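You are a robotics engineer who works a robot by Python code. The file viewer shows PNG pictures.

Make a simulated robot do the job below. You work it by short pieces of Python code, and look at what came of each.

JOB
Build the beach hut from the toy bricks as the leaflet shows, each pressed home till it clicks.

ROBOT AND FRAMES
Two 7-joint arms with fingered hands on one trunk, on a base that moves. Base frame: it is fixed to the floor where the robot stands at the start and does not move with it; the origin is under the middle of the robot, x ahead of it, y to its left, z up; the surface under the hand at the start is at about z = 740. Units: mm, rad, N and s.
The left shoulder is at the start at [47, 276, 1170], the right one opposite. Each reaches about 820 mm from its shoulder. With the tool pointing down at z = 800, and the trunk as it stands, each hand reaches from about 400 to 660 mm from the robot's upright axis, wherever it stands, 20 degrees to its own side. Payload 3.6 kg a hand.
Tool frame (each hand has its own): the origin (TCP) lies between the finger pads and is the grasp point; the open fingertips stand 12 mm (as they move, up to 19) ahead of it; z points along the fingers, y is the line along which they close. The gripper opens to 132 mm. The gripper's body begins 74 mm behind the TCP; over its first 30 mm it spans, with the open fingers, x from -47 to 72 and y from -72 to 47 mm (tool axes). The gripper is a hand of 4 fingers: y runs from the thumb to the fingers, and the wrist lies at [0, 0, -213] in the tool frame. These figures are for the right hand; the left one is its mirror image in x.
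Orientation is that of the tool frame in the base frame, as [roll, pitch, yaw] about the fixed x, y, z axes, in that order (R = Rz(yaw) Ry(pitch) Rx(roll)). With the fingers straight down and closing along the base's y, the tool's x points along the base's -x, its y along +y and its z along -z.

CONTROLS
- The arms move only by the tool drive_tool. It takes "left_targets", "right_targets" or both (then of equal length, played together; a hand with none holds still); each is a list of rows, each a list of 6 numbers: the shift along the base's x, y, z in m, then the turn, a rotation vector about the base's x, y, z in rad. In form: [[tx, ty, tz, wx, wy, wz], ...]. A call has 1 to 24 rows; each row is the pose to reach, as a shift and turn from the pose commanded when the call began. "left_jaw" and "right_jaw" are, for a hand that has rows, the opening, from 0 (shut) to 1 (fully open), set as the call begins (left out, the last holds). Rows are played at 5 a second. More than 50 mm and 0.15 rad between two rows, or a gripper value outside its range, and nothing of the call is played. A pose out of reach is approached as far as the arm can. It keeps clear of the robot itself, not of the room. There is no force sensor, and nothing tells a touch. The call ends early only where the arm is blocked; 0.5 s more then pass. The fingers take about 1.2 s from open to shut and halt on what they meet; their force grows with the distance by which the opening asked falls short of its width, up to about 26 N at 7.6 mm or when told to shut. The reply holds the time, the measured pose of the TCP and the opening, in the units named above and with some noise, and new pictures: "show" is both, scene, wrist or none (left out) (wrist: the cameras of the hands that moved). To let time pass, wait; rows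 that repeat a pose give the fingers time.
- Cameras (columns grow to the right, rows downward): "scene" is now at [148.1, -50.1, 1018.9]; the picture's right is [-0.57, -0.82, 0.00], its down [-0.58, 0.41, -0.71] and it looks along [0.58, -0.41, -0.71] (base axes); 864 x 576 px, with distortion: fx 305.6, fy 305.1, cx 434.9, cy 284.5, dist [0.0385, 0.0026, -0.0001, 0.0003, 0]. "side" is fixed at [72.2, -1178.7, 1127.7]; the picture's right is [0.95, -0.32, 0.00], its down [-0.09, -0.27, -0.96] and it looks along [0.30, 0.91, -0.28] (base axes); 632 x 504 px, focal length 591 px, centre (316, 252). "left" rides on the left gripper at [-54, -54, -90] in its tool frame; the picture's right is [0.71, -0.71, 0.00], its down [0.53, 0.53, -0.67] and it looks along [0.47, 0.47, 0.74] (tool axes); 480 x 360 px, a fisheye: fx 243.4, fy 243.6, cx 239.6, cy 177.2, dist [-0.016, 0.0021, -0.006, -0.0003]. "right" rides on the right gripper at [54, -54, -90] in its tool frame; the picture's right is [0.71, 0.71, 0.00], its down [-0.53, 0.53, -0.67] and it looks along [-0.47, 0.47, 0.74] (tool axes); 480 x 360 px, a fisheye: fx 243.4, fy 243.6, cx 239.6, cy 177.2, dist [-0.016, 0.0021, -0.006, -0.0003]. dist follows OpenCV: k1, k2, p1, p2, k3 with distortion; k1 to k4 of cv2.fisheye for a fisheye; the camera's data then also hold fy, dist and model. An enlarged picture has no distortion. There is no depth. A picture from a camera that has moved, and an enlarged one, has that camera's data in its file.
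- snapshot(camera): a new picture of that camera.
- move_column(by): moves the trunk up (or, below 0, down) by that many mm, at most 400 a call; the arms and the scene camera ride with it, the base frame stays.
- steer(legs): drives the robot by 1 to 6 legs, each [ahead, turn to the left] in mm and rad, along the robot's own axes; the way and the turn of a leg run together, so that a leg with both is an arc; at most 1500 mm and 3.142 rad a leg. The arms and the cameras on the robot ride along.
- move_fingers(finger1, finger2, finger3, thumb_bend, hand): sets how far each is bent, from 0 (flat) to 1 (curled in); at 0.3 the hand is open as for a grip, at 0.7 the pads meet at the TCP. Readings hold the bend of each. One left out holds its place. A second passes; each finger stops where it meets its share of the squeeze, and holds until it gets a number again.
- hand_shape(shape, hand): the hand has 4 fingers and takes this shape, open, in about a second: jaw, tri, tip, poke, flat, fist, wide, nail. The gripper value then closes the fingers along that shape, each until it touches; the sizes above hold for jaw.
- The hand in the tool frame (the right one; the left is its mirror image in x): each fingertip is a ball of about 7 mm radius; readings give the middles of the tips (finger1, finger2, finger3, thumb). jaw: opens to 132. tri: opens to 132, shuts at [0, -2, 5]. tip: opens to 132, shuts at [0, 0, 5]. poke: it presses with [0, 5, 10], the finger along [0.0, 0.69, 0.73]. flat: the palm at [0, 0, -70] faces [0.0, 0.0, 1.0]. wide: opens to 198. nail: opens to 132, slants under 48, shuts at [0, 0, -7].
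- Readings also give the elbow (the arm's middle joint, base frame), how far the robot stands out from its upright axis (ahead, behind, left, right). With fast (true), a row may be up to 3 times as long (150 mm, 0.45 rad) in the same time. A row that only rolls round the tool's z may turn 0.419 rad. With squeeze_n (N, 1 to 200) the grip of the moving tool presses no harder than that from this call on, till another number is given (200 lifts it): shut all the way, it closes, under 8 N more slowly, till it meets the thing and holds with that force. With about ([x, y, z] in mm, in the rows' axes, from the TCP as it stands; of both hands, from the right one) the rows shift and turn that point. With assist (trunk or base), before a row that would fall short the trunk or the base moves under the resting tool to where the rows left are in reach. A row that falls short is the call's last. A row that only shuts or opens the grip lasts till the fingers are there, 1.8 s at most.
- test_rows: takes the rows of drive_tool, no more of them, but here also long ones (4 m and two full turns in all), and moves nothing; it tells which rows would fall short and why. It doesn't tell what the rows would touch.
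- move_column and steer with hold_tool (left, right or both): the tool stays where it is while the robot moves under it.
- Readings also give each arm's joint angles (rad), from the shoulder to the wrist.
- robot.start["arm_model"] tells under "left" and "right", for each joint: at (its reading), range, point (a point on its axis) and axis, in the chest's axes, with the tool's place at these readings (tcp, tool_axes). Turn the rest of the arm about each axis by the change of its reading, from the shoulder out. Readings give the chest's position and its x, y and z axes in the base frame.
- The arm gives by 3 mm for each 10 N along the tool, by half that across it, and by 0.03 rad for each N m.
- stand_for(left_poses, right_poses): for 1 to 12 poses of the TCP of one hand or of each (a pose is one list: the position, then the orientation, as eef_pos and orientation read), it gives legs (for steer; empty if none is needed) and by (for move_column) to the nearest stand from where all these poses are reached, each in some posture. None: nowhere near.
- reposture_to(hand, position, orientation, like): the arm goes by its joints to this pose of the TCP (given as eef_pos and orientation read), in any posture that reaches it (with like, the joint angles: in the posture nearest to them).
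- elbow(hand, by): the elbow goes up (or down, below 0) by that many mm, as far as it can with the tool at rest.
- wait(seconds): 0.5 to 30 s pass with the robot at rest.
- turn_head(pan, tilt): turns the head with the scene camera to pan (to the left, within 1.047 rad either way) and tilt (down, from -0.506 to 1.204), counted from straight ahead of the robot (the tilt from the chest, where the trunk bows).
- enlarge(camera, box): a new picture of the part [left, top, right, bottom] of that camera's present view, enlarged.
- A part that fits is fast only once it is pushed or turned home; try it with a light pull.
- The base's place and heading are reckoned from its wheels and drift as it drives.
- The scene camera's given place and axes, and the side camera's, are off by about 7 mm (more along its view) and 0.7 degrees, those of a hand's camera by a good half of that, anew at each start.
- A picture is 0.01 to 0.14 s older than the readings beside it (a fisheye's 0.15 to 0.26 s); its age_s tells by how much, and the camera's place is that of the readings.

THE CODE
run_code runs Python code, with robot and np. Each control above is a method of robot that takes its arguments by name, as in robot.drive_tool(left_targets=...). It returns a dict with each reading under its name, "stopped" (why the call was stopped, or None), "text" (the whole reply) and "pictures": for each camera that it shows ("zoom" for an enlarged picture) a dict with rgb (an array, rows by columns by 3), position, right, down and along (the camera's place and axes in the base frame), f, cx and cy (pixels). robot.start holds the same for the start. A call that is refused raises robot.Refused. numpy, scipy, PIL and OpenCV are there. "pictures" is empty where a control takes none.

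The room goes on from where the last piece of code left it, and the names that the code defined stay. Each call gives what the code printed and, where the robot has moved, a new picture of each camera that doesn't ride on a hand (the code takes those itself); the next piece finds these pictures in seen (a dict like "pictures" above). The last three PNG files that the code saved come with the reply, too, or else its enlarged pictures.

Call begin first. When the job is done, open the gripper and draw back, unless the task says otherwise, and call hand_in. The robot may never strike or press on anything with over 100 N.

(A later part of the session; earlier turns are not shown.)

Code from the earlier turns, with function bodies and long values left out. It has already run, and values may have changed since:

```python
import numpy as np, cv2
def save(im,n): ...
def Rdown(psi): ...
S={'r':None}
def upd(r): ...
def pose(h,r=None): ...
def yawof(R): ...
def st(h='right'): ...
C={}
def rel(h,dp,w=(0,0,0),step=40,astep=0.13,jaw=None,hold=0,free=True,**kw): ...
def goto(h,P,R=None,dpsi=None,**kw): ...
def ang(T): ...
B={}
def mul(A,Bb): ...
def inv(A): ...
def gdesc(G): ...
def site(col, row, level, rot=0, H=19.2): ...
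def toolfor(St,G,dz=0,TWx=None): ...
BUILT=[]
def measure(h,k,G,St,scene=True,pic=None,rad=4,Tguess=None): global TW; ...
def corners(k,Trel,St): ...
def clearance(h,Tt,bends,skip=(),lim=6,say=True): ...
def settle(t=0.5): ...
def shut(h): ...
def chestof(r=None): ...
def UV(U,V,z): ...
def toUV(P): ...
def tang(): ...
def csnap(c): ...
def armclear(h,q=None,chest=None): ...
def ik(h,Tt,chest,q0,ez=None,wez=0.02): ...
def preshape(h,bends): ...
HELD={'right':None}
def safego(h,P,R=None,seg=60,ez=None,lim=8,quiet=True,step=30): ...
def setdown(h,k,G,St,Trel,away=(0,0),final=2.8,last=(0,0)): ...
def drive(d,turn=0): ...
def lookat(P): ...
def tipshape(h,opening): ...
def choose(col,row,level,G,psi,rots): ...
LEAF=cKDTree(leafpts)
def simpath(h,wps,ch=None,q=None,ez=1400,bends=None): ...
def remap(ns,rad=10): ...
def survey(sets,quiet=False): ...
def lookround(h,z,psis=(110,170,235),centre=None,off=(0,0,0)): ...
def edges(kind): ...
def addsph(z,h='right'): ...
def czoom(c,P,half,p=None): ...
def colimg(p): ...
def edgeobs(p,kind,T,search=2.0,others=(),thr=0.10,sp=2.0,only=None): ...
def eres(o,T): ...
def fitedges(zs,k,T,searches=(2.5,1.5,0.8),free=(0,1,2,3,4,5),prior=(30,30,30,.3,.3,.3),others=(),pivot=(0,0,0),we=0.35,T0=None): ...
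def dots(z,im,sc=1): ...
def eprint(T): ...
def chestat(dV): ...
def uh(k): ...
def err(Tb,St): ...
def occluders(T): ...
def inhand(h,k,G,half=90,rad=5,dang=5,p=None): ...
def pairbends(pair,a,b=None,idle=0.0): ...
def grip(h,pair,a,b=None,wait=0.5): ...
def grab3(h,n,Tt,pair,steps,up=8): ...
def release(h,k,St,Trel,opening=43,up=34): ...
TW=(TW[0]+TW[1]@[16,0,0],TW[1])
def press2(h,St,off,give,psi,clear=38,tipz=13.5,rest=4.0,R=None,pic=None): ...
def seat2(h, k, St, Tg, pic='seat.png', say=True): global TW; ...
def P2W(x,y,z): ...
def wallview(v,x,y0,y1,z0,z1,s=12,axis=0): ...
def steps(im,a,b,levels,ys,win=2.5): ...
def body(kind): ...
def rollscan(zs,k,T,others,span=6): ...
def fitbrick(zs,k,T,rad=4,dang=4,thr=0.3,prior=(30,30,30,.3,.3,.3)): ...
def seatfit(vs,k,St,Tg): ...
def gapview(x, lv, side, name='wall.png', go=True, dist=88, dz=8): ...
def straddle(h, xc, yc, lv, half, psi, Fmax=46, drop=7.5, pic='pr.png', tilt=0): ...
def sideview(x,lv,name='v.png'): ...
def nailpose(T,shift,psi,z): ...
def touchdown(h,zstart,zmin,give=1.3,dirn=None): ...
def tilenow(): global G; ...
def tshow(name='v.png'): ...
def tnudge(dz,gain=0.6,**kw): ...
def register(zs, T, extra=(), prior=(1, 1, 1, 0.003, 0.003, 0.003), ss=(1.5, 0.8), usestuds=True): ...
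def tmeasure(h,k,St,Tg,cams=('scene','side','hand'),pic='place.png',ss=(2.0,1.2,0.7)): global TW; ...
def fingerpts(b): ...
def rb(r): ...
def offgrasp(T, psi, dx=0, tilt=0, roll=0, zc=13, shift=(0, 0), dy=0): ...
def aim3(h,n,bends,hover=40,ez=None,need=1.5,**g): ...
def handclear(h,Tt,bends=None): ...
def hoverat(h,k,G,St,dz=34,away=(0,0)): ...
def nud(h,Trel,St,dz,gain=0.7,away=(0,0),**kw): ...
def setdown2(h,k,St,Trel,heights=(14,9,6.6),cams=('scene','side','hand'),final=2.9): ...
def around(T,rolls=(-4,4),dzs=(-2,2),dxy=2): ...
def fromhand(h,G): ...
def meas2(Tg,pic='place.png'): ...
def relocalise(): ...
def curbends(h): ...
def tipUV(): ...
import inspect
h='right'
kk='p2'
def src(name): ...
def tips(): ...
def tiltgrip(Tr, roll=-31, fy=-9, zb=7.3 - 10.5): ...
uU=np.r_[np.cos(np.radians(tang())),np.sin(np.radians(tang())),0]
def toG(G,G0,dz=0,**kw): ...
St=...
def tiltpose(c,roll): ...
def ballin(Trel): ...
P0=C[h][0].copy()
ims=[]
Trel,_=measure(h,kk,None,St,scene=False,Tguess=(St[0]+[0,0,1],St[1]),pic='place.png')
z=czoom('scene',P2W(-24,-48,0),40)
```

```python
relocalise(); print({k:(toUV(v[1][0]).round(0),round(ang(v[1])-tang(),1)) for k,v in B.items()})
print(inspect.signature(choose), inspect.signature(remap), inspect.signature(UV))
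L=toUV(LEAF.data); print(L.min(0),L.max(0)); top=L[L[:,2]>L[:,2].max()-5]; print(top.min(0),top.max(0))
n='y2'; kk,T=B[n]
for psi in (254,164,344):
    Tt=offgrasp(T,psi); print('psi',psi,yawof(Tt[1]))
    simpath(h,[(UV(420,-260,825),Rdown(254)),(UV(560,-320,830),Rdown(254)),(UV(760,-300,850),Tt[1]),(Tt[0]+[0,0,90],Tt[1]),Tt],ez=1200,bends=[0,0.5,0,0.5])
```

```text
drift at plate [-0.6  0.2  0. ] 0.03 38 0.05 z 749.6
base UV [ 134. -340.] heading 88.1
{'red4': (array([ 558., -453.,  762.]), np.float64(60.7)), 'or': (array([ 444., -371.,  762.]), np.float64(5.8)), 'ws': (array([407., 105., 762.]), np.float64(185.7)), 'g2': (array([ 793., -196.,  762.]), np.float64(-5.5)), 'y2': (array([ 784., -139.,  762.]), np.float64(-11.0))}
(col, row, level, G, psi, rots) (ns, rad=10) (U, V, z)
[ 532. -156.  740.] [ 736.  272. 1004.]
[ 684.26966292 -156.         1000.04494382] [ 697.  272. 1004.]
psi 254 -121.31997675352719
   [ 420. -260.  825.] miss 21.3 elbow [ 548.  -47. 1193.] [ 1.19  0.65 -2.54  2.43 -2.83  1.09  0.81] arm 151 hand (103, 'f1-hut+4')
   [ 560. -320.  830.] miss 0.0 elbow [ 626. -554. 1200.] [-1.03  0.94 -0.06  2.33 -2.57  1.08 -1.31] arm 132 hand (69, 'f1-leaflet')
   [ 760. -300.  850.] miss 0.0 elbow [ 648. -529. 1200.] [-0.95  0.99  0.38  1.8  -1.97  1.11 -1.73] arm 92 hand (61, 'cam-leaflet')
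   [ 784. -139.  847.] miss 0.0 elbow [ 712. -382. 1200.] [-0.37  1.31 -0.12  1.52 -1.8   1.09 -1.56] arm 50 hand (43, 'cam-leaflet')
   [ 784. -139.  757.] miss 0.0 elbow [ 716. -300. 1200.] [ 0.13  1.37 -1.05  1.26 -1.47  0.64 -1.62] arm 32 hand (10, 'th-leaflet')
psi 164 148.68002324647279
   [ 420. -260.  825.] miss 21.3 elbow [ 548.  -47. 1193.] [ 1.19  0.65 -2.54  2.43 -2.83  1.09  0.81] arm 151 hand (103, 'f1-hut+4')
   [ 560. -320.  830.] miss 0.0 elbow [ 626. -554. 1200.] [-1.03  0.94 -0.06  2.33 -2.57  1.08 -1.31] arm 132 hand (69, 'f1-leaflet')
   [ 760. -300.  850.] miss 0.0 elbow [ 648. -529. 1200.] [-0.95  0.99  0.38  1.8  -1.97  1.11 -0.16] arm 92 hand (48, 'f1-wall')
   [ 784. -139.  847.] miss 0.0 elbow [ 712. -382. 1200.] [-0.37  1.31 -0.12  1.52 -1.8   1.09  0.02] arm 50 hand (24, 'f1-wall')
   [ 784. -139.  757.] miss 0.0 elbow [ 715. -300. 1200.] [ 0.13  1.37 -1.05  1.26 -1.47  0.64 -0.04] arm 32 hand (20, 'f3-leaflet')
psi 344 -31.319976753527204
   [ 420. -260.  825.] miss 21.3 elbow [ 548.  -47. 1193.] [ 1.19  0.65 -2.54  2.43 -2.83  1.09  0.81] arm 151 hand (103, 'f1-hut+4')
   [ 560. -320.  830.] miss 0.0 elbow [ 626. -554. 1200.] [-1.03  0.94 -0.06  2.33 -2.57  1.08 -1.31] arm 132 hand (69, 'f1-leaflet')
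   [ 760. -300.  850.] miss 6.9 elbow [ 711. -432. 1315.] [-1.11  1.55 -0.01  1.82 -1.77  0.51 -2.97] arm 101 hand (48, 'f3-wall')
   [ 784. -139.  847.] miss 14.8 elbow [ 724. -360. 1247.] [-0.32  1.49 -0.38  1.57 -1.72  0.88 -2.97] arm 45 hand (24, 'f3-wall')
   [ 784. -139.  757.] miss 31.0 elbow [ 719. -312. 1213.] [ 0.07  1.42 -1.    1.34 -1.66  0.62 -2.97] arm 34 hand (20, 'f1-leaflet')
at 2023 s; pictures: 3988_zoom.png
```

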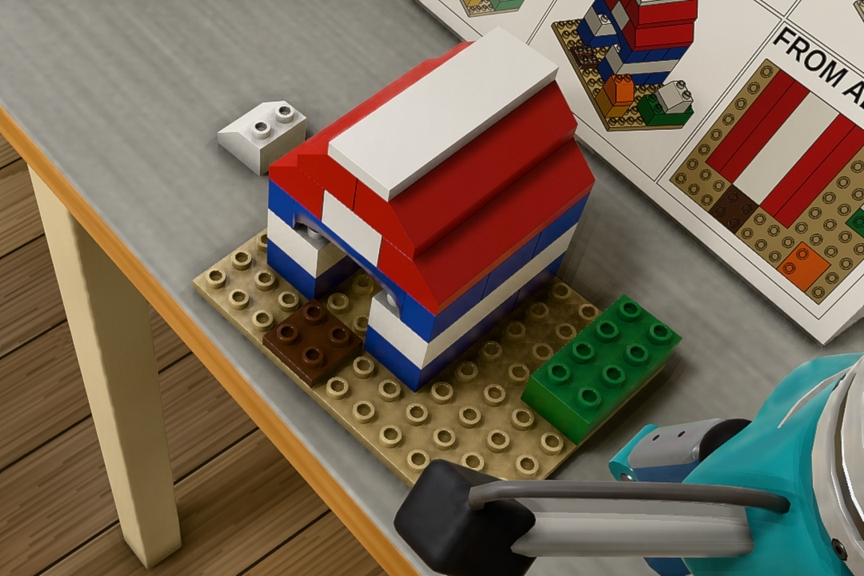

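```python
Tt=offgrasp(T,245); St=site(8.5,0.5,19.2)
for dV in (-90,-130):
    print(dV)
    simpath(h,[(UV(400,-230,835),Rdown(254)),(UV(520,-290,835),Rdown(250)),(UV(640,-310,835),Rdown(245)),(UV(780,-290,840),Tt[1]),(Tt[0]+[0,0,70],Tt[1]),Tt],ch=chestat(dV),ez=1230,bends=[0,0.55,0,0.55])
print(clearance(h,Tt,[0,rb(29),0,rb(29)],skip=[n],say=False))
for tilt,roll in ((0,0),(0,-8),(8,0),(-8,0),(6,-6),(-6,-6)):
    Tt=offgrasp(T,245,tilt=tilt,roll=roll); G0=mul(inv(Tt),T)
    for rot in (0,90,180,270):
        Sx=site(8.5,0.5,19.2,rot); Tp=toolfor(Sx,G0,3.0)
        if abs((yawof(Tp[1])-254+180)%360-180)<30: print(tilt,roll,rot,clearance(h,Tp,[0,rb(28),0,rb(28)],say=False))
```

```text
-90
   [ 400. -230.  835.] miss 0.0 elbow [ 618. -176. 1230.] [ 1.15  0.97 -2.14  2.3  -2.52  0.97  0.24] arm 153 hand (75, 'f1-hut+4')
   [ 520. -290.  835.] miss 0.0 elbow [ 719. -394. 1230.] [ 0.16  1.48 -1.22  2.34 -2.52  0.97 -0.41] arm 110 hand (69, 'f1-leaflet')
   [ 640. -310.  835.] miss 0.0 elbow [ 703. -526. 1230.] [-0.71  1.34 -0.16  2.08 -2.18  0.94 -1.1 ] arm 105 hand (65, 'f1-leaflet')
   [ 780. -290.  840.] miss 0.0 elbow [ 708. -507. 1230.] [-0.62  1.36 -0.06  1.6  -1.75  0.93 -1.57] arm 72 hand (68, 'cam-leaflet')
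   [ 784. -139.  827.] miss 0.0 elbow [ 713. -345. 1230.] [ 0.43  1.42 -1.15  1.24 -1.42  0.83 -1.58] arm 42 hand (41, 'cam-leaflet')
   [ 784. -139.  757.] miss 0.2 elbow [ 659. -228. 1215.] [ 1.01  1.09 -2.52  0.96 -0.02  0.46 -2.33] arm 18 hand (16, 'th-leaflet')
-130
   [ 400. -230.  835.] miss 0.0 elbow [ 625. -224. 1230.] [ 1.12  1.   -2.    2.21 -2.36  0.96  0.04] arm 160 hand (75, 'f1-hut+4')
   [ 520. -290.  835.] miss 0.0 elbow [ 715. -403. 1230.] [ 0.36  1.45 -1.32  2.27 -2.4   0.96 -0.44] arm 114 hand (69, 'f1-leaflet')
   [ 640. -310.  835.] miss 0.0 elbow [ 712. -523. 1230.] [-0.48  1.41 -0.33  2.03 -2.11  0.94 -1.05] arm 105 hand (65, 'f1-leaflet')
   [ 780. -290.  840.] miss 0.0 elbow [ 715. -509. 1230.] [-0.41  1.42 -0.25  1.54 -1.7   0.92 -1.54] arm 72 hand (68, 'cam-leaflet')
   [ 784. -139.  827.] miss 0.0 elbow [ 698. -339. 1230.] [ 0.68  1.35 -1.45  1.09 -1.25  0.82 -1.66] arm 42 hand (41, 'cam-leaflet')
   [ 784. -139.  757.] miss 0.8 elbow [ 640. -255. 1194.] [ 0.98  1.   -2.51  0.76 -0.01  0.59 -2.27] arm 13 hand (16, 'th-leaflet')
{'f1': (22.9, 'table'), 'f2': (3.6, 'table'), 'f3': (21.5, 'g2'), 'th': (3.6, 'table'), 'palm': (69.1, 'leaflet'), 'cam': (21.4, 'leaflet')}
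0 0 90 {'f1': (7.2, 'built10'), 'f2': (1.8, 'built16'), 'f3': (32.2, 'table'), 'th': (12.9, 'table'), 'palm': (15.8, 'built14'), 'cam': (56.8, 'built14')}
0 -8 90 {'f1': (11.3, 'built4'), 'f2': (6.1, 'built16'), 'f3': (32.0, 'table'), 'th': (8.7, 'table'), 'palm': (19.1, 'built14'), 'cam': (68.2, 'built14')}
8 0 90 {'f1': (7.2, 'built12'), 'f2': (1.8, 'built16'), 'f3': (18.3, 'table'), 'th': (12.9, 'table'), 'palm': (26.4, 'built14'), 'cam': (61.4, 'built14')}
-8 0 90 {'f1': (5.5, 'built17'), 'f2': (1.9, 'built16'), 'f3': (45.7, 'table'), 'th': (12.9, 'table'), 'palm': (4.0, 'built14'), 'cam': (52.7, 'built15')}
6 -6 90 {'f1': (11.7, 'built8'), 'f2': (5.4, 'built16'), 'f3': (21.7, 'table'), 'th': (9.8, 'table'), 'palm': (26.1, 'built14'), 'cam': (68.3, 'built14')}
-6 -6 90 {'f1': (7.7, 'built17'), 'f2': (5.4, 'built16'), 'f3': (42.2, 'table'), 'th': (9.8, 'table'), 'palm': (10.6, 'built14'), 'cam': (62.7, 'built15')}
at 2023 s; pictures: none, as the robot has not moved
```

```python
g=dict(psi=245,tilt=5,dy=4,zc=13.5)
Tt=offgrasp(T,**g); G0=mul(inv(Tt),T); St=site(8.5,0.5,19.2,90); Tp=toolfor(St,G0,3.0)
print(G0[0], Tt[1][:,2]@uU, toUV(Tt[0]))
print(clearance(h,Tt,[0,rb(29+4),0,rb(29-4)],skip=[n],say=False))
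for a,b in ((27+4,27-4),(23+4,23-4)): print(clearance(h,Tp,[0,rb(a),0,rb(b)],say=False))
g=dict(psi=245,tilt=5,dy=-4,zc=13.5)
Tt=offgrasp(T,**g); G0=mul(inv(Tt),T); Tp=toolfor(St,G0,3.0)
for a,b in ((27-4,27+4),(23-4,23+4)): print(clearance(h,Tp,[0,rb(a),0,rb(b)],say=False))
for dV in (-60,-90):
  for ez in (1150,1190):
    print(dV,ez); simpath(h,[(UV(780,-290,840),Tt[1]),(Tt[0]+[0,0,70],Tt[1]),Tt],ch=chestat(dV),q=[-0.62,1.36,-0.06,1.6,-1.75,0.93,-1.57],ez=ez,bends=[0,0.55,0,0.55])
```

```text
[ 0.88898858  4.         -4.96118592] 0.016584941486612145 [ 780.14088399 -138.53485963  757.38021243]
{'f1': (31.9, 'table'), 'f2': (4.1, 'table'), 'f3': (14.7, 'table'), 'th': (4.1, 'table'), 'palm': (66.8, 'g2'), 'cam': (17.8, 'leaflet')}
{'f1': (11.2, 'built12'), 'f2': (3.5, 'built16'), 'f3': (24.0, 'table'), 'th': (12.6, 'plate'), 'palm': (23.0, 'built14'), 'cam': (63.1, 'built14')}
{'f1': (11.2, 'built12'), 'f2': (3.1, 'plate'), 'f3': (24.0, 'table'), 'th': (9.7, 'plate'), 'palm': (23.0, 'built14'), 'cam': (63.1, 'built14')}
{'f1': (3.2, 'built12'), 'f2': (1.9, 'built16'), 'f3': (24.0, 'table'), 'th': (12.6, 'plate'), 'palm': (23.0, 'built14'), 'cam': (56.1, 'built14')}
{'f1': (3.2, 'built12'), 'f2': (3.1, 'plate'), 'f3': (24.0, 'table'), 'th': (9.7, 'plate'), 'palm': (23.0, 'built14'), 'cam': (56.1, 'built14')}
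-60 1150
   [ 780. -290.  840.] miss 0.0 elbow [ 650. -550. 1150.] [-0.71  0.94  0.37  1.68 -2.03  1.19 -1.77] arm 76 hand (71, 'cam-leaflet')
   [ 788. -140.  827.] miss 0.0 elbow [ 695. -410. 1150.] [-0.17  1.15 -0.12  1.37 -1.93  1.13 -1.62] arm 43 hand (45, 'cam-leaflet')
   [ 788. -140.  757.] miss 0.0 elbow [ 695. -366. 1150.] [ 0.04  1.18 -0.61  1.13 -1.73  0.82 -1.66] arm 38 hand (19, 'th-leaflet')
-60 1190
   [ 780. -290.  840.] miss 0.0 elbow [ 674. -541. 1190.] [-0.77  1.09  0.25  1.67 -1.92  1.02 -1.69] arm 76 hand (71, 'cam-leaflet')
   [ 788. -140.  827.] miss 0.0 elbow [ 711. -394. 1190.] [-0.11  1.31 -0.39  1.37 -1.75  0.95 -1.56] arm 43 hand (45, 'cam-leaflet')
   [ 788. -140.  757.] miss 0.0 elbow [ 706. -329. 1190.] [ 0.29  1.32 -1.16  1.15 -1.4   0.6  -1.66] arm 37 hand (19, 'th-leaflet')
-90 1150
   [ 780. -290.  840.] miss 0.0 elbow [ 663. -556. 1150.] [-0.63  0.99  0.3   1.64 -2.02  1.18 -1.72] arm 76 hand (71, 'cam-leaflet')
   [ 788. -140.  827.] miss 0.0 elbow [ 695. -410. 1150.] [-0.04  1.16 -0.23  1.28 -1.91  1.12 -1.62] arm 43 hand (45, 'cam-leaflet')
   [ 788. -140.  757.] miss 0.0 elbow [ 691. -364. 1150.] [ 0.19  1.17 -0.76  1.03 -1.65  0.82 -1.69] arm 37 hand (19, 'th-leaflet')
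-90 1190
   [ 780. -290.  840.] miss 0.0 elbow [ 685. -546. 1190.] [-0.68  1.15  0.17  1.64 -1.9   1.02 -1.64] arm 76 hand (71, 'cam-leaflet')
   [ 788. -140.  827.] miss 0.0 elbow [ 710. -394. 1190.] [ 0.06  1.31 -0.55  1.29 -1.7   0.95 -1.57] arm 43 hand (45, 'cam-leaflet')
   [ 788. -140.  757.] miss 0.0 elbow [ 697. -324. 1190.] [ 0.48  1.28 -1.38  1.04 -1.24  0.58 -1.73] arm 35 hand (19, 'th-leaflet')
at 2023 s; pictures: none, as the robot has not moved
```

```python
drive(-75); lookat(P2W(60,40,20)); relocalise()
bends=[0,rb(29+4),0,rb(29-4)]
safego(h,UV(400,-235,835),Rdown(254),seg=35,step=20,ez=1200)
preshape(h,bends)
safego(h,UV(520,-295,835),Rdown(250),seg=35,step=20,ez=1200)
safego(h,UV(640,-315,835),Rdown(245),seg=35,step=20,ez=1190)
safego(h,UV(770,-300,840),Rdown(240),seg=35,step=20,ez=1170); settle()
p=csnap('right'); save(cv2.resize(p['rgb'],None,fx=2,fy=2),'b.png')
```

```text
base UV [ 130. -412.] heading 87.7
[ 343. -215.  852.] elbow [ 504.  -96. 1221.] 202
  drift at plate [-0.9 -0.3  0. ] -0.06 20 0.07 z 750.3
base UV [ 131. -411.] heading 87.8
  at [ 400. -235.  835.] elbow z 1223.5 arm 149 hand (119, 'f1-hut+4') q [ 1.14  0.95 -2.18  2.34 -2.6   1.    0.33]
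  at [ 520. -295.  835.] elbow z 1265.8 arm 116 hand (71, 'f1-leaflet') q [ 0.77  1.48 -2.03  2.37 -2.78  0.83 -0.02]
  at [ 640. -315.  835.] elbow z 1319.1 arm 107 hand (47, 'f1-leaflet') q [ 0.7   1.75 -2.02  2.15 -2.59  0.43 -0.33]
  at [ 770. -300.  840.] elbow z 1330.3 arm 80 hand (58, 'cam-leaflet') q [ 0.72  1.76 -2.03  1.7  -1.19  0.25 -1.7 ]
at 2045 s; pictures: scene, side, b.png
```

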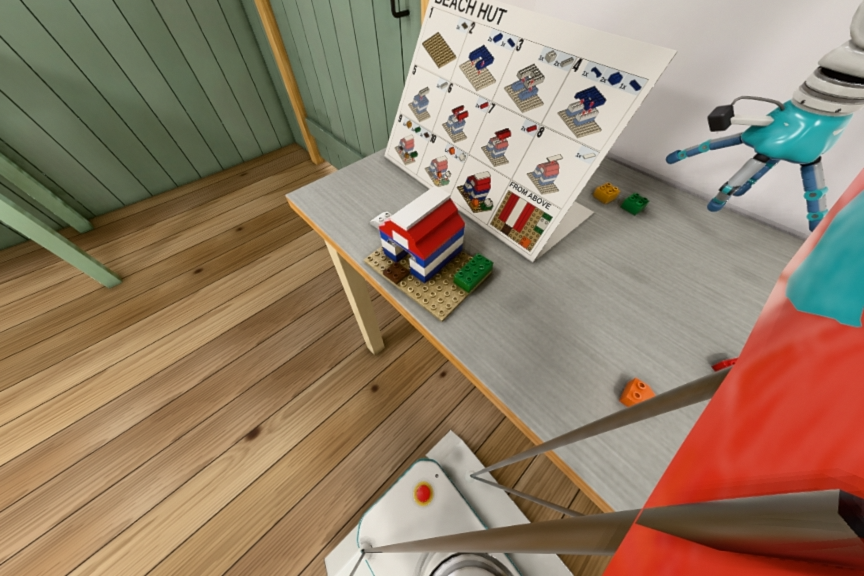

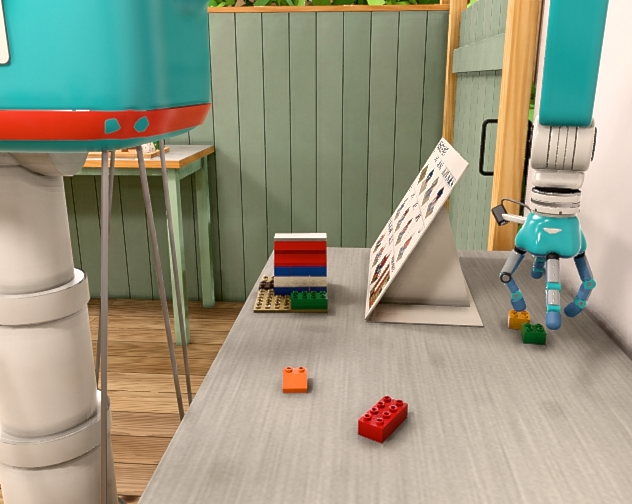

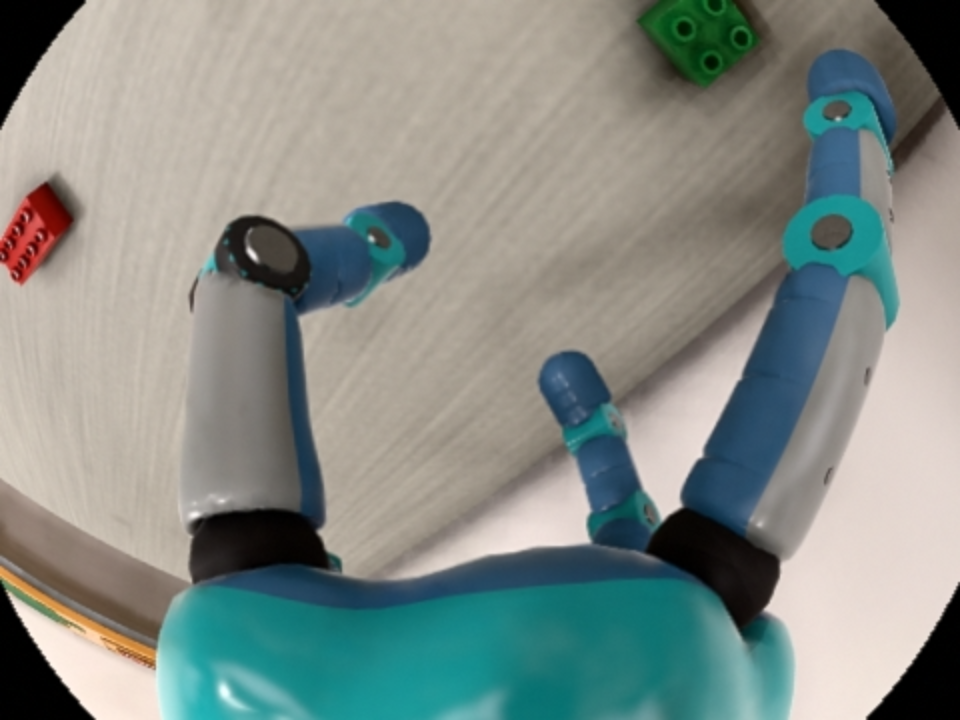

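```python
print(toUV(np.array(S['r'][h+'_elbow'])), S['r']['chest position'])
remap(['y2','g2']); kk,T=B[n]
g=dict(psi=245,tilt=5,roll=-2,dy=4,zc=13.5); Tt=offgrasp(T,**g)
q=np.array(S['r'][h+'_joint angles'])
for P_ in [C[h][0],(C[h][0]+Tt[0]+[0,0,70])/2,Tt[0]+[0,0,70],Tt[0]+[0,0,35],Tt[0]]:
    q,e,PP=ik(h,(P_,Tt[1]),chestof(),q); print(toUV(P_).round(0),round(e,1),q.round(2),armclear(h,q),[toUV(x).round(0) for x in PP[:5]][3])
```

```text
[ 721.05714281 -373.60535173 1330.3       ] [-21.6, -437.9, 1282.3]
   y2 0.67 4 moved [-0.5 -2.6] -0.1 UV [ 785. -141.]
   g2 0.63 4 moved [0.8 0.1] 0.1 UV [ 794. -195.]
[ 770. -300.  840.] 0.0 [ 0.82  1.77 -2.18  1.76 -1.71  0.1  -1.17] {'upper': (332, 134), 'elbow': (311, 107), 'fore': (128, 100), 'wrist': (121, 93), 'hand': (126, 100)} [ 722. -371. 1334.]
[ 775. -221.  834.] 0.0 [ 0.97  1.64 -2.2   1.62 -1.35  0.23 -1.42] {'upper': (301, 137), 'elbow': (274, 110), 'fore': (66, 95), 'wrist': (59, 88), 'hand': (64, 95)} [ 719. -330. 1316.]
[ 780. -141.  827.] 0.0 [ 0.97  1.5  -2.07  1.42 -1.15  0.38 -1.55] {'upper': (259, 146), 'elbow': (232, 119), 'fore': (36, 89), 'wrist': (29, 82), 'hand': (37, 90)} [ 710. -290. 1290.]
[ 780. -141.  792.] 0.0 [ 0.87  1.4  -2.03  1.31 -1.07  0.35 -1.62] {'upper': (227, 151), 'elbow': (200, 124), 'fore': (28, 89), 'wrist': (22, 82), 'hand': (36, 90)} [ 705. -280. 1258.]
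[ 780. -141.  757.] 0.0 [ 0.76  1.3  -1.95  1.17 -0.99  0.34 -1.71] {'upper': (193, 159), 'elbow': (166, 132), 'fore': (22, 89), 'wrist': (28, 82), 'hand': (42, 90)} [ 697. -276. 1224.]
at 2045 s; pictures: 4017_zoom.png, 4018_zoom.png
```

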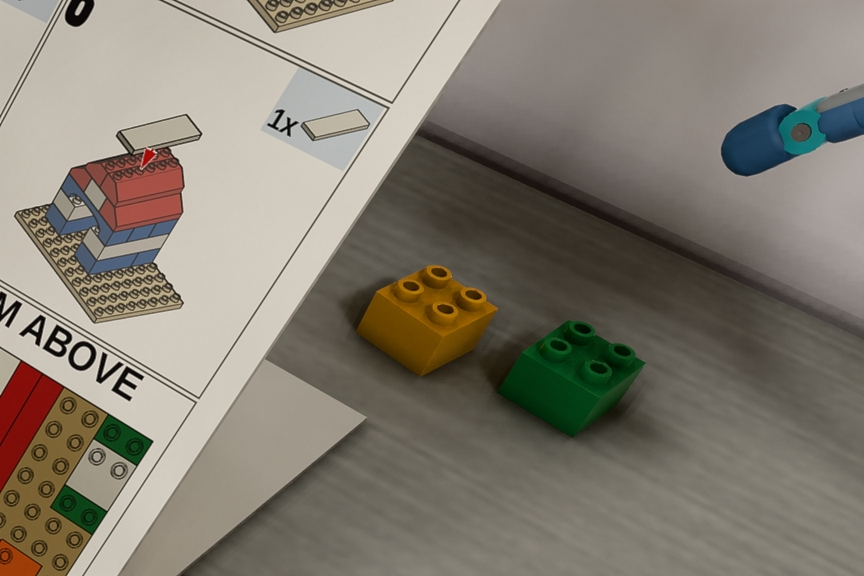

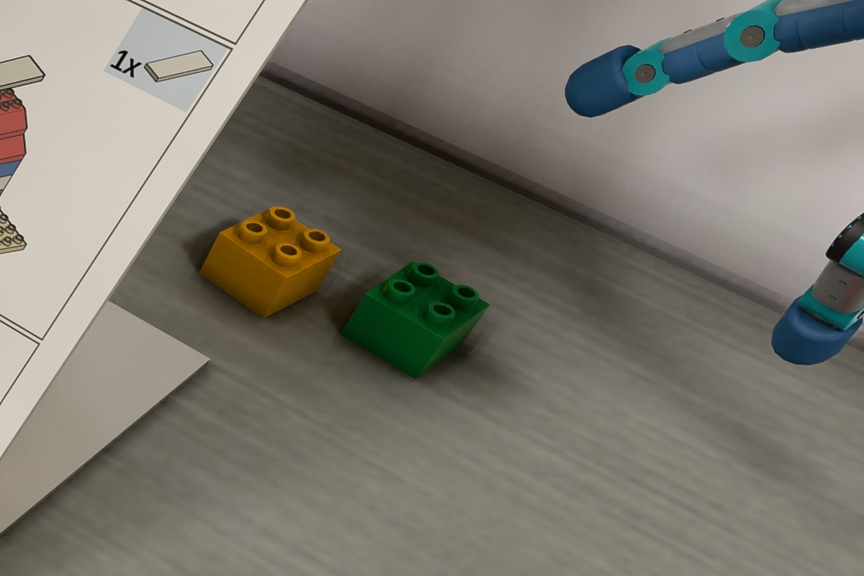

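```python
upd(robot.elbow(hand=h,by=-60.0)); print(toUV(np.array(S['r'][h+'_elbow'])))
upd(robot.elbow(hand=h,by=-70.0)); print(toUV(np.array(S['r'][h+'_elbow'])),S['r'][h+'_joint angles'])
g=dict(psi=245,tilt=5,roll=0,dy=3.5,zc=13.5); Tt=offgrasp(T,**g)
safego(h,Tt[0]+[0,0,72],Tt[1],seg=30,step=15,lim=14)
Tt=aim3(h,n,bends,hover=40,**g); st(h); print(armclear(h))
p=csnap('right'); save(cv2.resize(p['rgb'],None,fx=2,fy=2),'b.png')
```

```text
[ 721.60814619 -454.81019392 1297.        ]
[ 699.64672524 -519.9573043  1228.3       ] [-0.738, 1.279, 0.059, 1.669, -1.824, 0.951, -1.6]
  at [ 781. -141.  829.] elbow z 1156.4 arm 38 hand (39, 'cam-leaflet') q [-0.12  1.18 -0.2   1.36 -1.9   1.11 -1.58]
  at [ 781. -141.  797.] elbow z 1139.3 arm 31 hand (30, 'cam-leaflet') q [-0.08  1.12 -0.24  1.27 -1.93  1.06 -1.62]
y2 score 0.71 4 [ 684.99 -414.39  762.4 ] [  0.     0.   -31.39] err 0.02
  clearance {'f2': (4.1, 'table'), 'th': (4.1, 'table')}
right t 2055.1 p [ 682.7 -410.8  797.6] psi -121.4 z [ 0.04   0.076 -0.996] w 86.2 q [-0.079, 1.117, -0.244, 1.269, -1.93, 1.063, -1.625] el [506.0, -627.2, 1139.3]
{'upper': (225, 166), 'elbow': (198, 139), 'fore': (36, 80), 'wrist': (31, 73), 'hand': (45, 86)}
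at 2055 s; pictures: scene, side, pick.png, b.png
```

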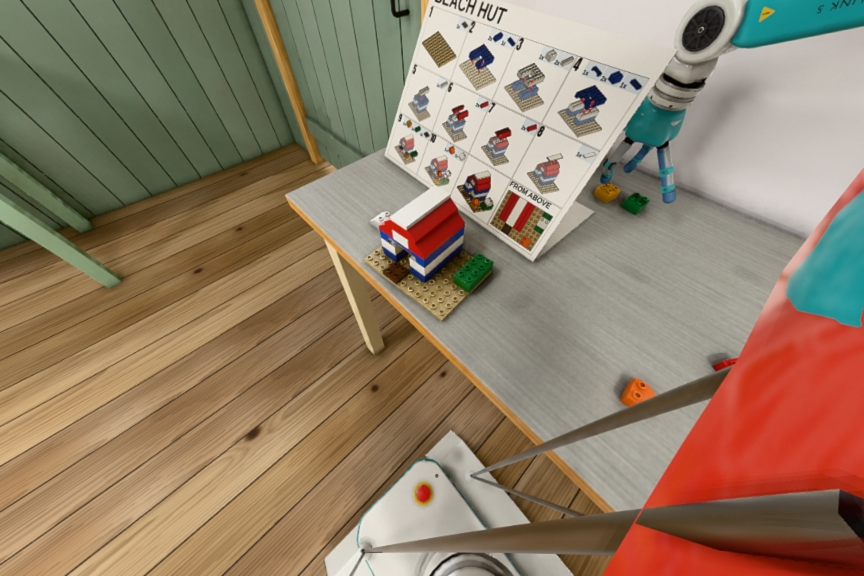

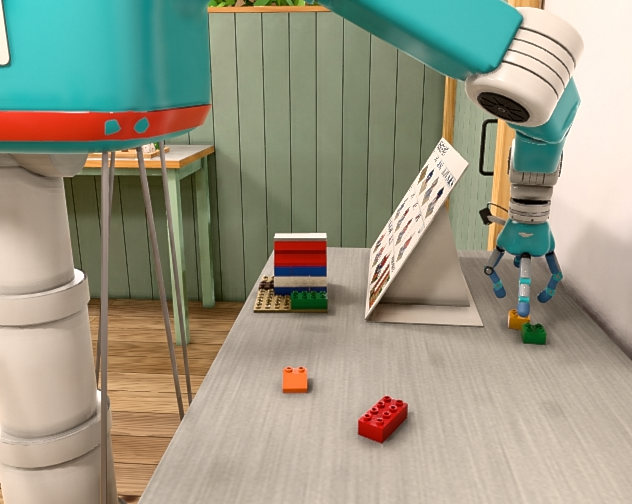

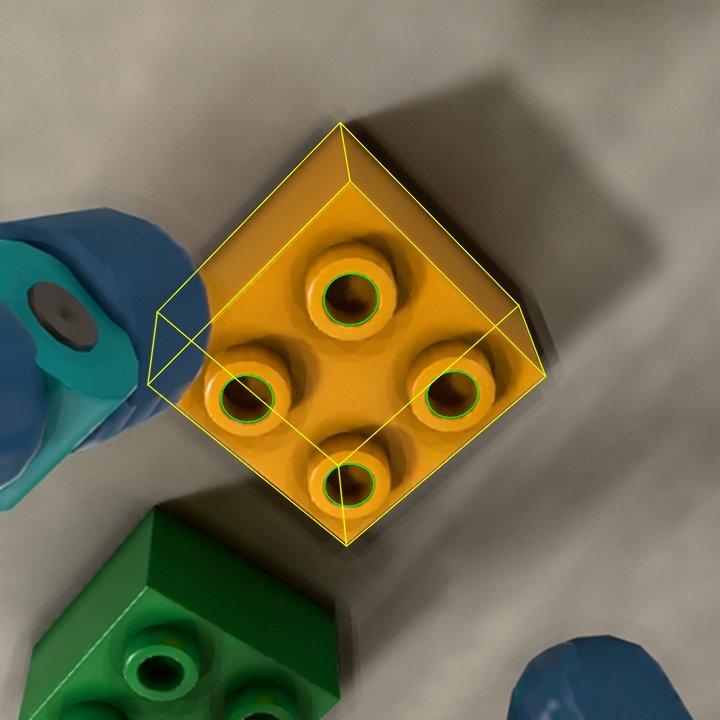

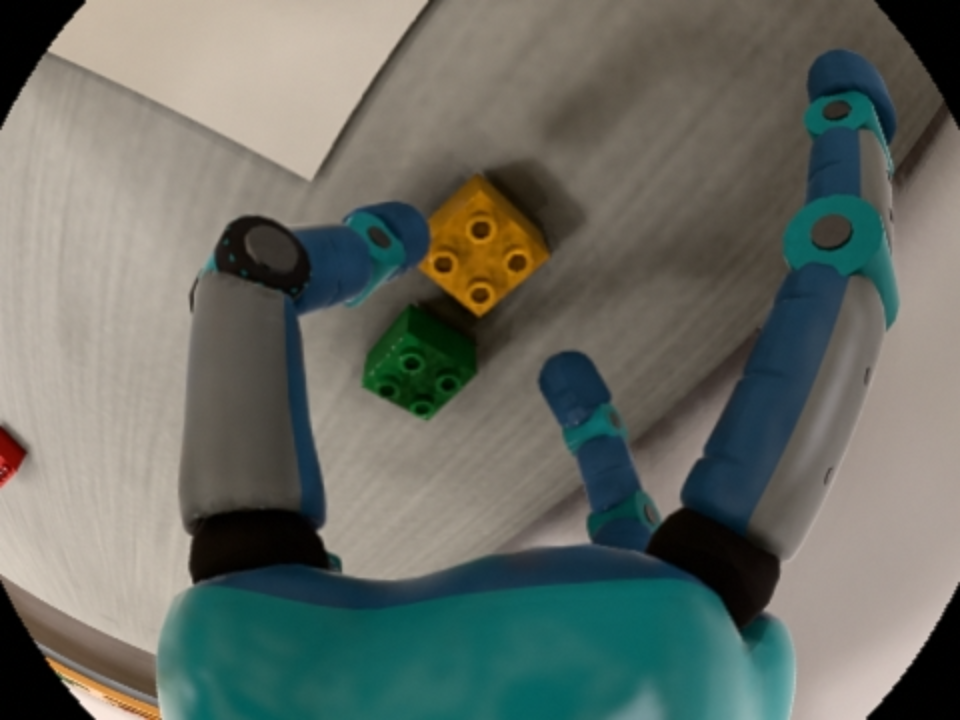

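```python
kk,G=grab3(h,n,Tt,'y',[(rb(r_+3.5),rb(r_-3.5)) for r_ in (26.7,22.2,19.0)])
print(S['r'][h+'_fingertips'], armclear(h))
```

```text
before (array([ 1.21,  4.21, -3.77]), 'tilt', array([-0.34, -4.99]), 'yaw 90.02') 4 0.0
fingers 84.4 [0.05, 0.6, 0.0, 0.64] [[97.1, 0.3, -9.7], [0.4, 23.0, 5.8], [-98.1, 0.3, -12.8], [-0.6, -17.1, 5.2]]
  in hand (array([ 1.19,  2.79, -4.19]), 'tilt', array([-0.41, -5.06]), 'yaw 90.02') 4 0.0 level [ -0.01  -0.16 -31.59]
[[97.1, 0.3, -9.7], [0.4, 23.0, 5.8], [-98.1, 0.3, -12.8], [-0.6, -17.1, 5.2]] {'upper': (207, 179), 'elbow': (180, 152), 'fore': (31, 82), 'wrist': (32, 75), 'hand': (46, 87)}
at 2065 s; pictures: scene, side, pick.png
```

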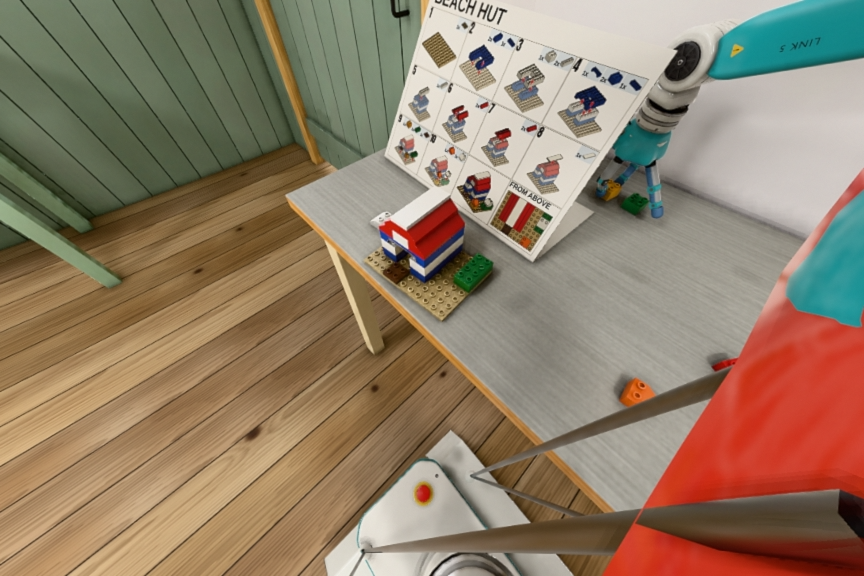

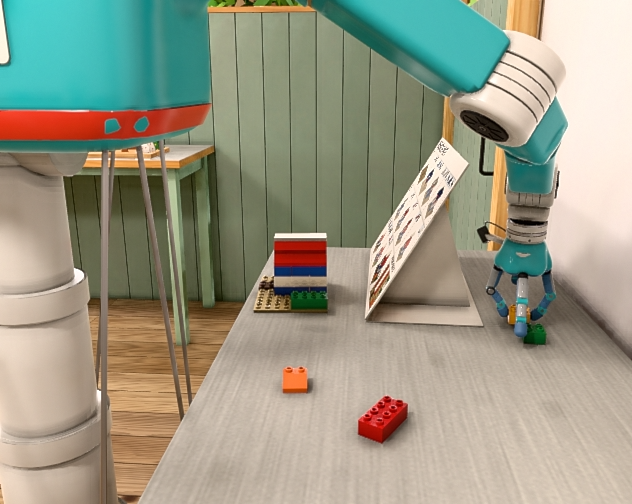

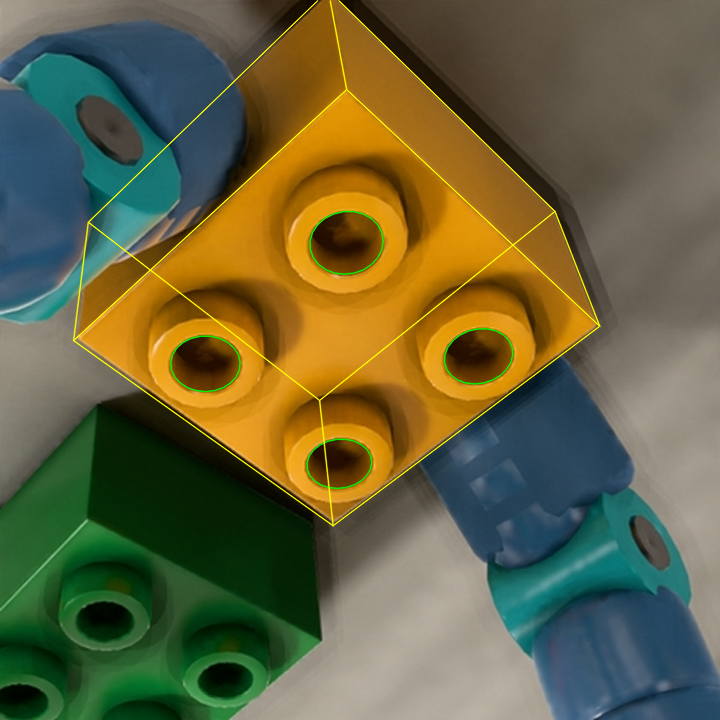

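```python
St=site(8.5,0.5,19.2,90); Tp=toolfor(St,G,3.0); print(yawof(Tp[1]))
safego(h,C[h][0]+[0,0,65],seg=30,step=15,lim=14)
safego(h,UV(770,-300,835),seg=35,step=20,ez=1200)
safego(h,UV(640,-315,835),seg=35,step=20,ez=1260)
safego(h,UV(520,-295,830),Tp[1],seg=30,step=20,ez=1240)
safego(h,UV(400,-235,825),seg=30,step=20,ez=1200); settle()
G,z,Tb,nn,e=inhand(h,kk,G,half=60,rad=4); print(gdesc(G),nn)
Tp=toolfor(St,G,3.0); print(clearance(h,Tp,curbends(h),say=False))
```

```text
-105.29556167034971
  at [ 781. -142.  831.] elbow z 1159.4 arm 28 hand (23, 'cam-leaflet') q [-0.13  1.18 -0.19  1.38 -1.91  1.11 -1.57]
  at [ 770. -300.  835.] elbow z 1291.9 arm 42 hand (40, 'cam-leaflet') q [-0.71  1.61 -0.34  1.71 -1.63  0.46 -1.46]
  at [ 640. -315.  835.] elbow z 1269.9 arm 110 hand (64, 'cam-leaflet') q [-0.81  1.47 -0.25  2.13 -2.35  0.69 -0.78]
  at [ 520. -295.  830.] elbow z 1212.0 arm 115 hand (49, 'f1-leaflet') q [-0.33  1.39 -0.77  2.36 -2.67  0.98 -0.62]
  at [ 400. -235.  825.] elbow z 1187.6 arm 110 hand (82, 'f1-hut+4') q [ 0.88  1.03 -1.96  2.34 -2.73  1.12  0.18]
(array([ 1.23,  2.73, -3.78]), 'tilt', array([-0.4 , -5.34]), 'yaw 90.08') 4
{'f1': (9.7, 'built12'), 'f2': (4.1, 'plate'), 'f3': (24.6, 'table'), 'th': (8.3, 'plate'), 'palm': (24.6, 'built14'), 'cam': (62.4, 'built14')}
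at 2090 s; pictures: scene, side, 4080_zoom.png
```

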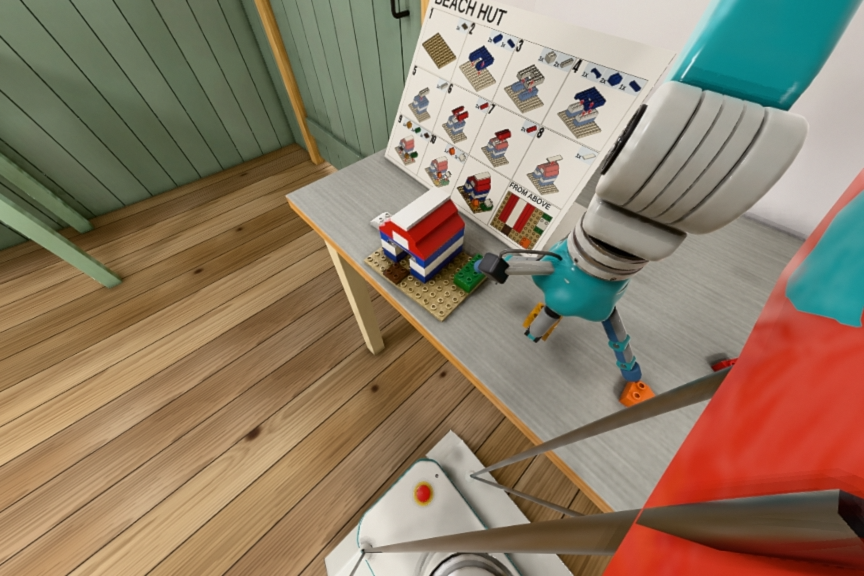

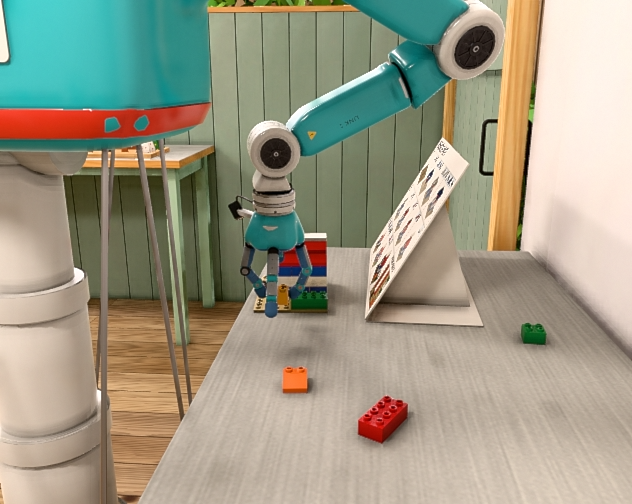

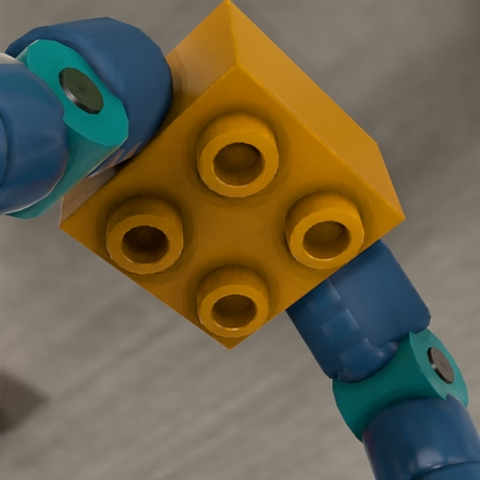

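```python
Th=toolfor((St[0]+[0,-10,0],St[1]),G,34)
safego(h,Th[0]+TW[1]@[75,0,10],Th[1],seg=35,step=20,ez=1150)
safego(h,Th[0],Th[1],seg=35,step=12); settle()
Trel,G=measure(h,kk,G,St,pic='place.png',rad=6); print(gdesc(G))
Trel,G,ok=setdown(h,kk,G,St,Trel,away=(0,-1)); print(ok)
```

```text
at [ 349. -168.  809.] elbow z 1173.1 arm 104 hand (28, 'f1-hut+4') q [ 0.97  0.84 -1.87  2.13 -2.51  1.09  0.12]
  at [343. -93. 799.] elbow z 1188.5 arm 114 hand (24, 'f1-hut+4') q [ 1.06  0.78 -1.84  1.9  -2.31  0.97 -0.05]
  off [  0.81 -10.15  33.53] deg [0.27 0.24 0.17] | hand 28/0.05 scene 22/0.04 brick [4, 3] 0.03
(array([ 1.05,  2.85, -3.53]), 'tilt', array([-0.79, -5.11]), 'yaw 89.94')
  off [-0.92 -0.25 10.09] deg [-0.   -0.06 -0.23] | hand 21/0.05 scene 21/0.06 brick [4, 3] 0.06
  off [-0.53  0.37  6.39] deg [ 0.01 -0.08 -0.24] | hand 24/0.06 scene 18/0.06 brick [4, 3] 0.05
  off [0.01 0.02 3.42] deg [ 0.15  0.37 -0.14] | hand 25/0.05 scene 17/0.05 brick [4, 3] 0.06
True
at 2100 s; pictures: scene, side, place.png
```

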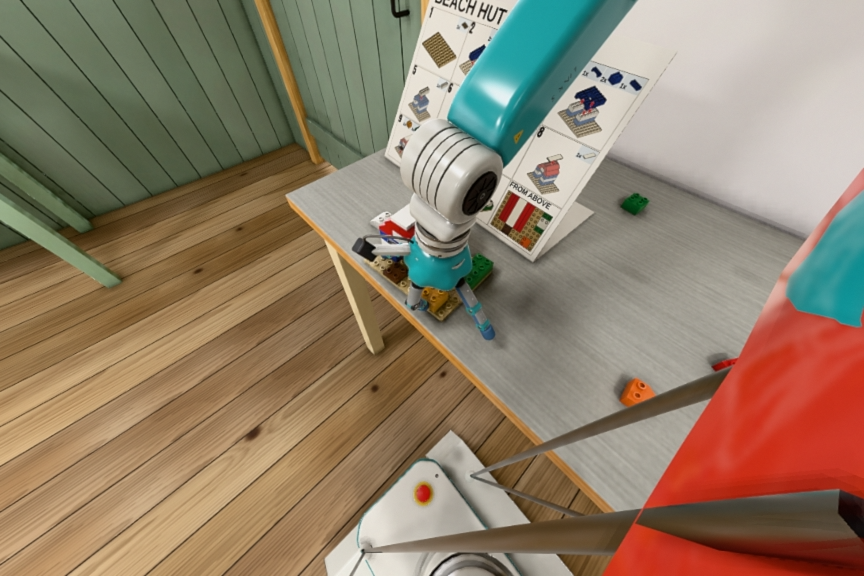

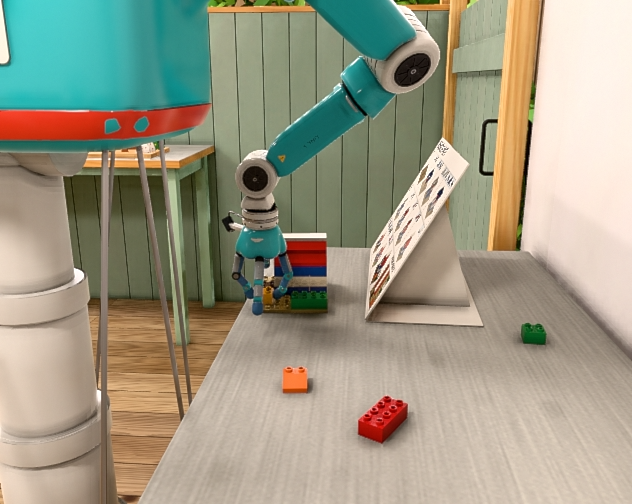

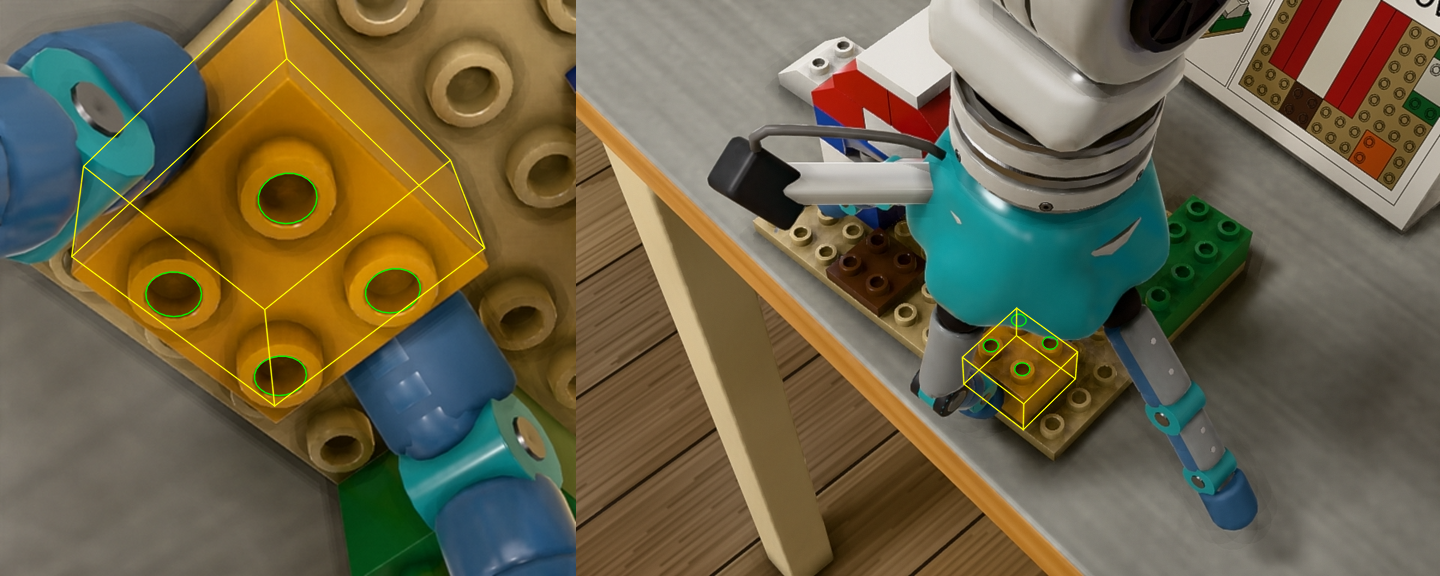

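```python
grip(h,'y',rb(26+2.8),rb(26-2.8)); HELD[h]=None
rel(h,[0,0,32],step=8); settle()
Trel,_=measure(h,kk,None,St,Tguess=Trel,pic='place.png'); print(corners(kk,Trel,St))
psi=ang(TW)+360
safego(h,P2W(150,-55,75),Rdown(psi),step=20); shut(h)
Pc=mul(TW,St)[0]
for dz in (38,13.5,5): print(clearance(h,(Pc+[0,0,dz],Rdown(psi)),[0.7]*4,say=False))
```

```text
off [0.07 0.1  3.39] deg [ 0.22  0.33 -0.01] | hand 36/0.06 scene 23/0.06 brick [4, 4] 0.05
{'RF': 3.31, 'LF': 3.41, 'RB': 3.37, 'LB': 3.47}
  at [ 357. -185.  824.] elbow z 1190.5 arm 121 hand (16, 'f1-hut+4') q [ 1.02  0.87 -1.89  2.19 -2.4   1.09  0.1 ]
{'f1': (9.6, 'built12'), 'f2': (24.2, 'built12'), 'f3': (35.1, 'built8'), 'th': (32.4, 'built8'), 'palm': (45.6, 'built15'), 'cam': (75.8, 'built15')}
{'f1': (7.2, 'built12'), 'f2': (18.6, 'plate'), 'f3': (18.6, 'plate'), 'th': (18.6, 'plate'), 'palm': (28.7, 'built14'), 'cam': (63.1, 'built15')}
{'f1': (7.2, 'built12'), 'f2': (10.2, 'plate'), 'f3': (10.2, 'plate'), 'th': (10.2, 'plate'), 'palm': (21.9, 'built14'), 'cam': (59.8, 'built15')}
at 2112 s; pictures: scene, side, place.png
```

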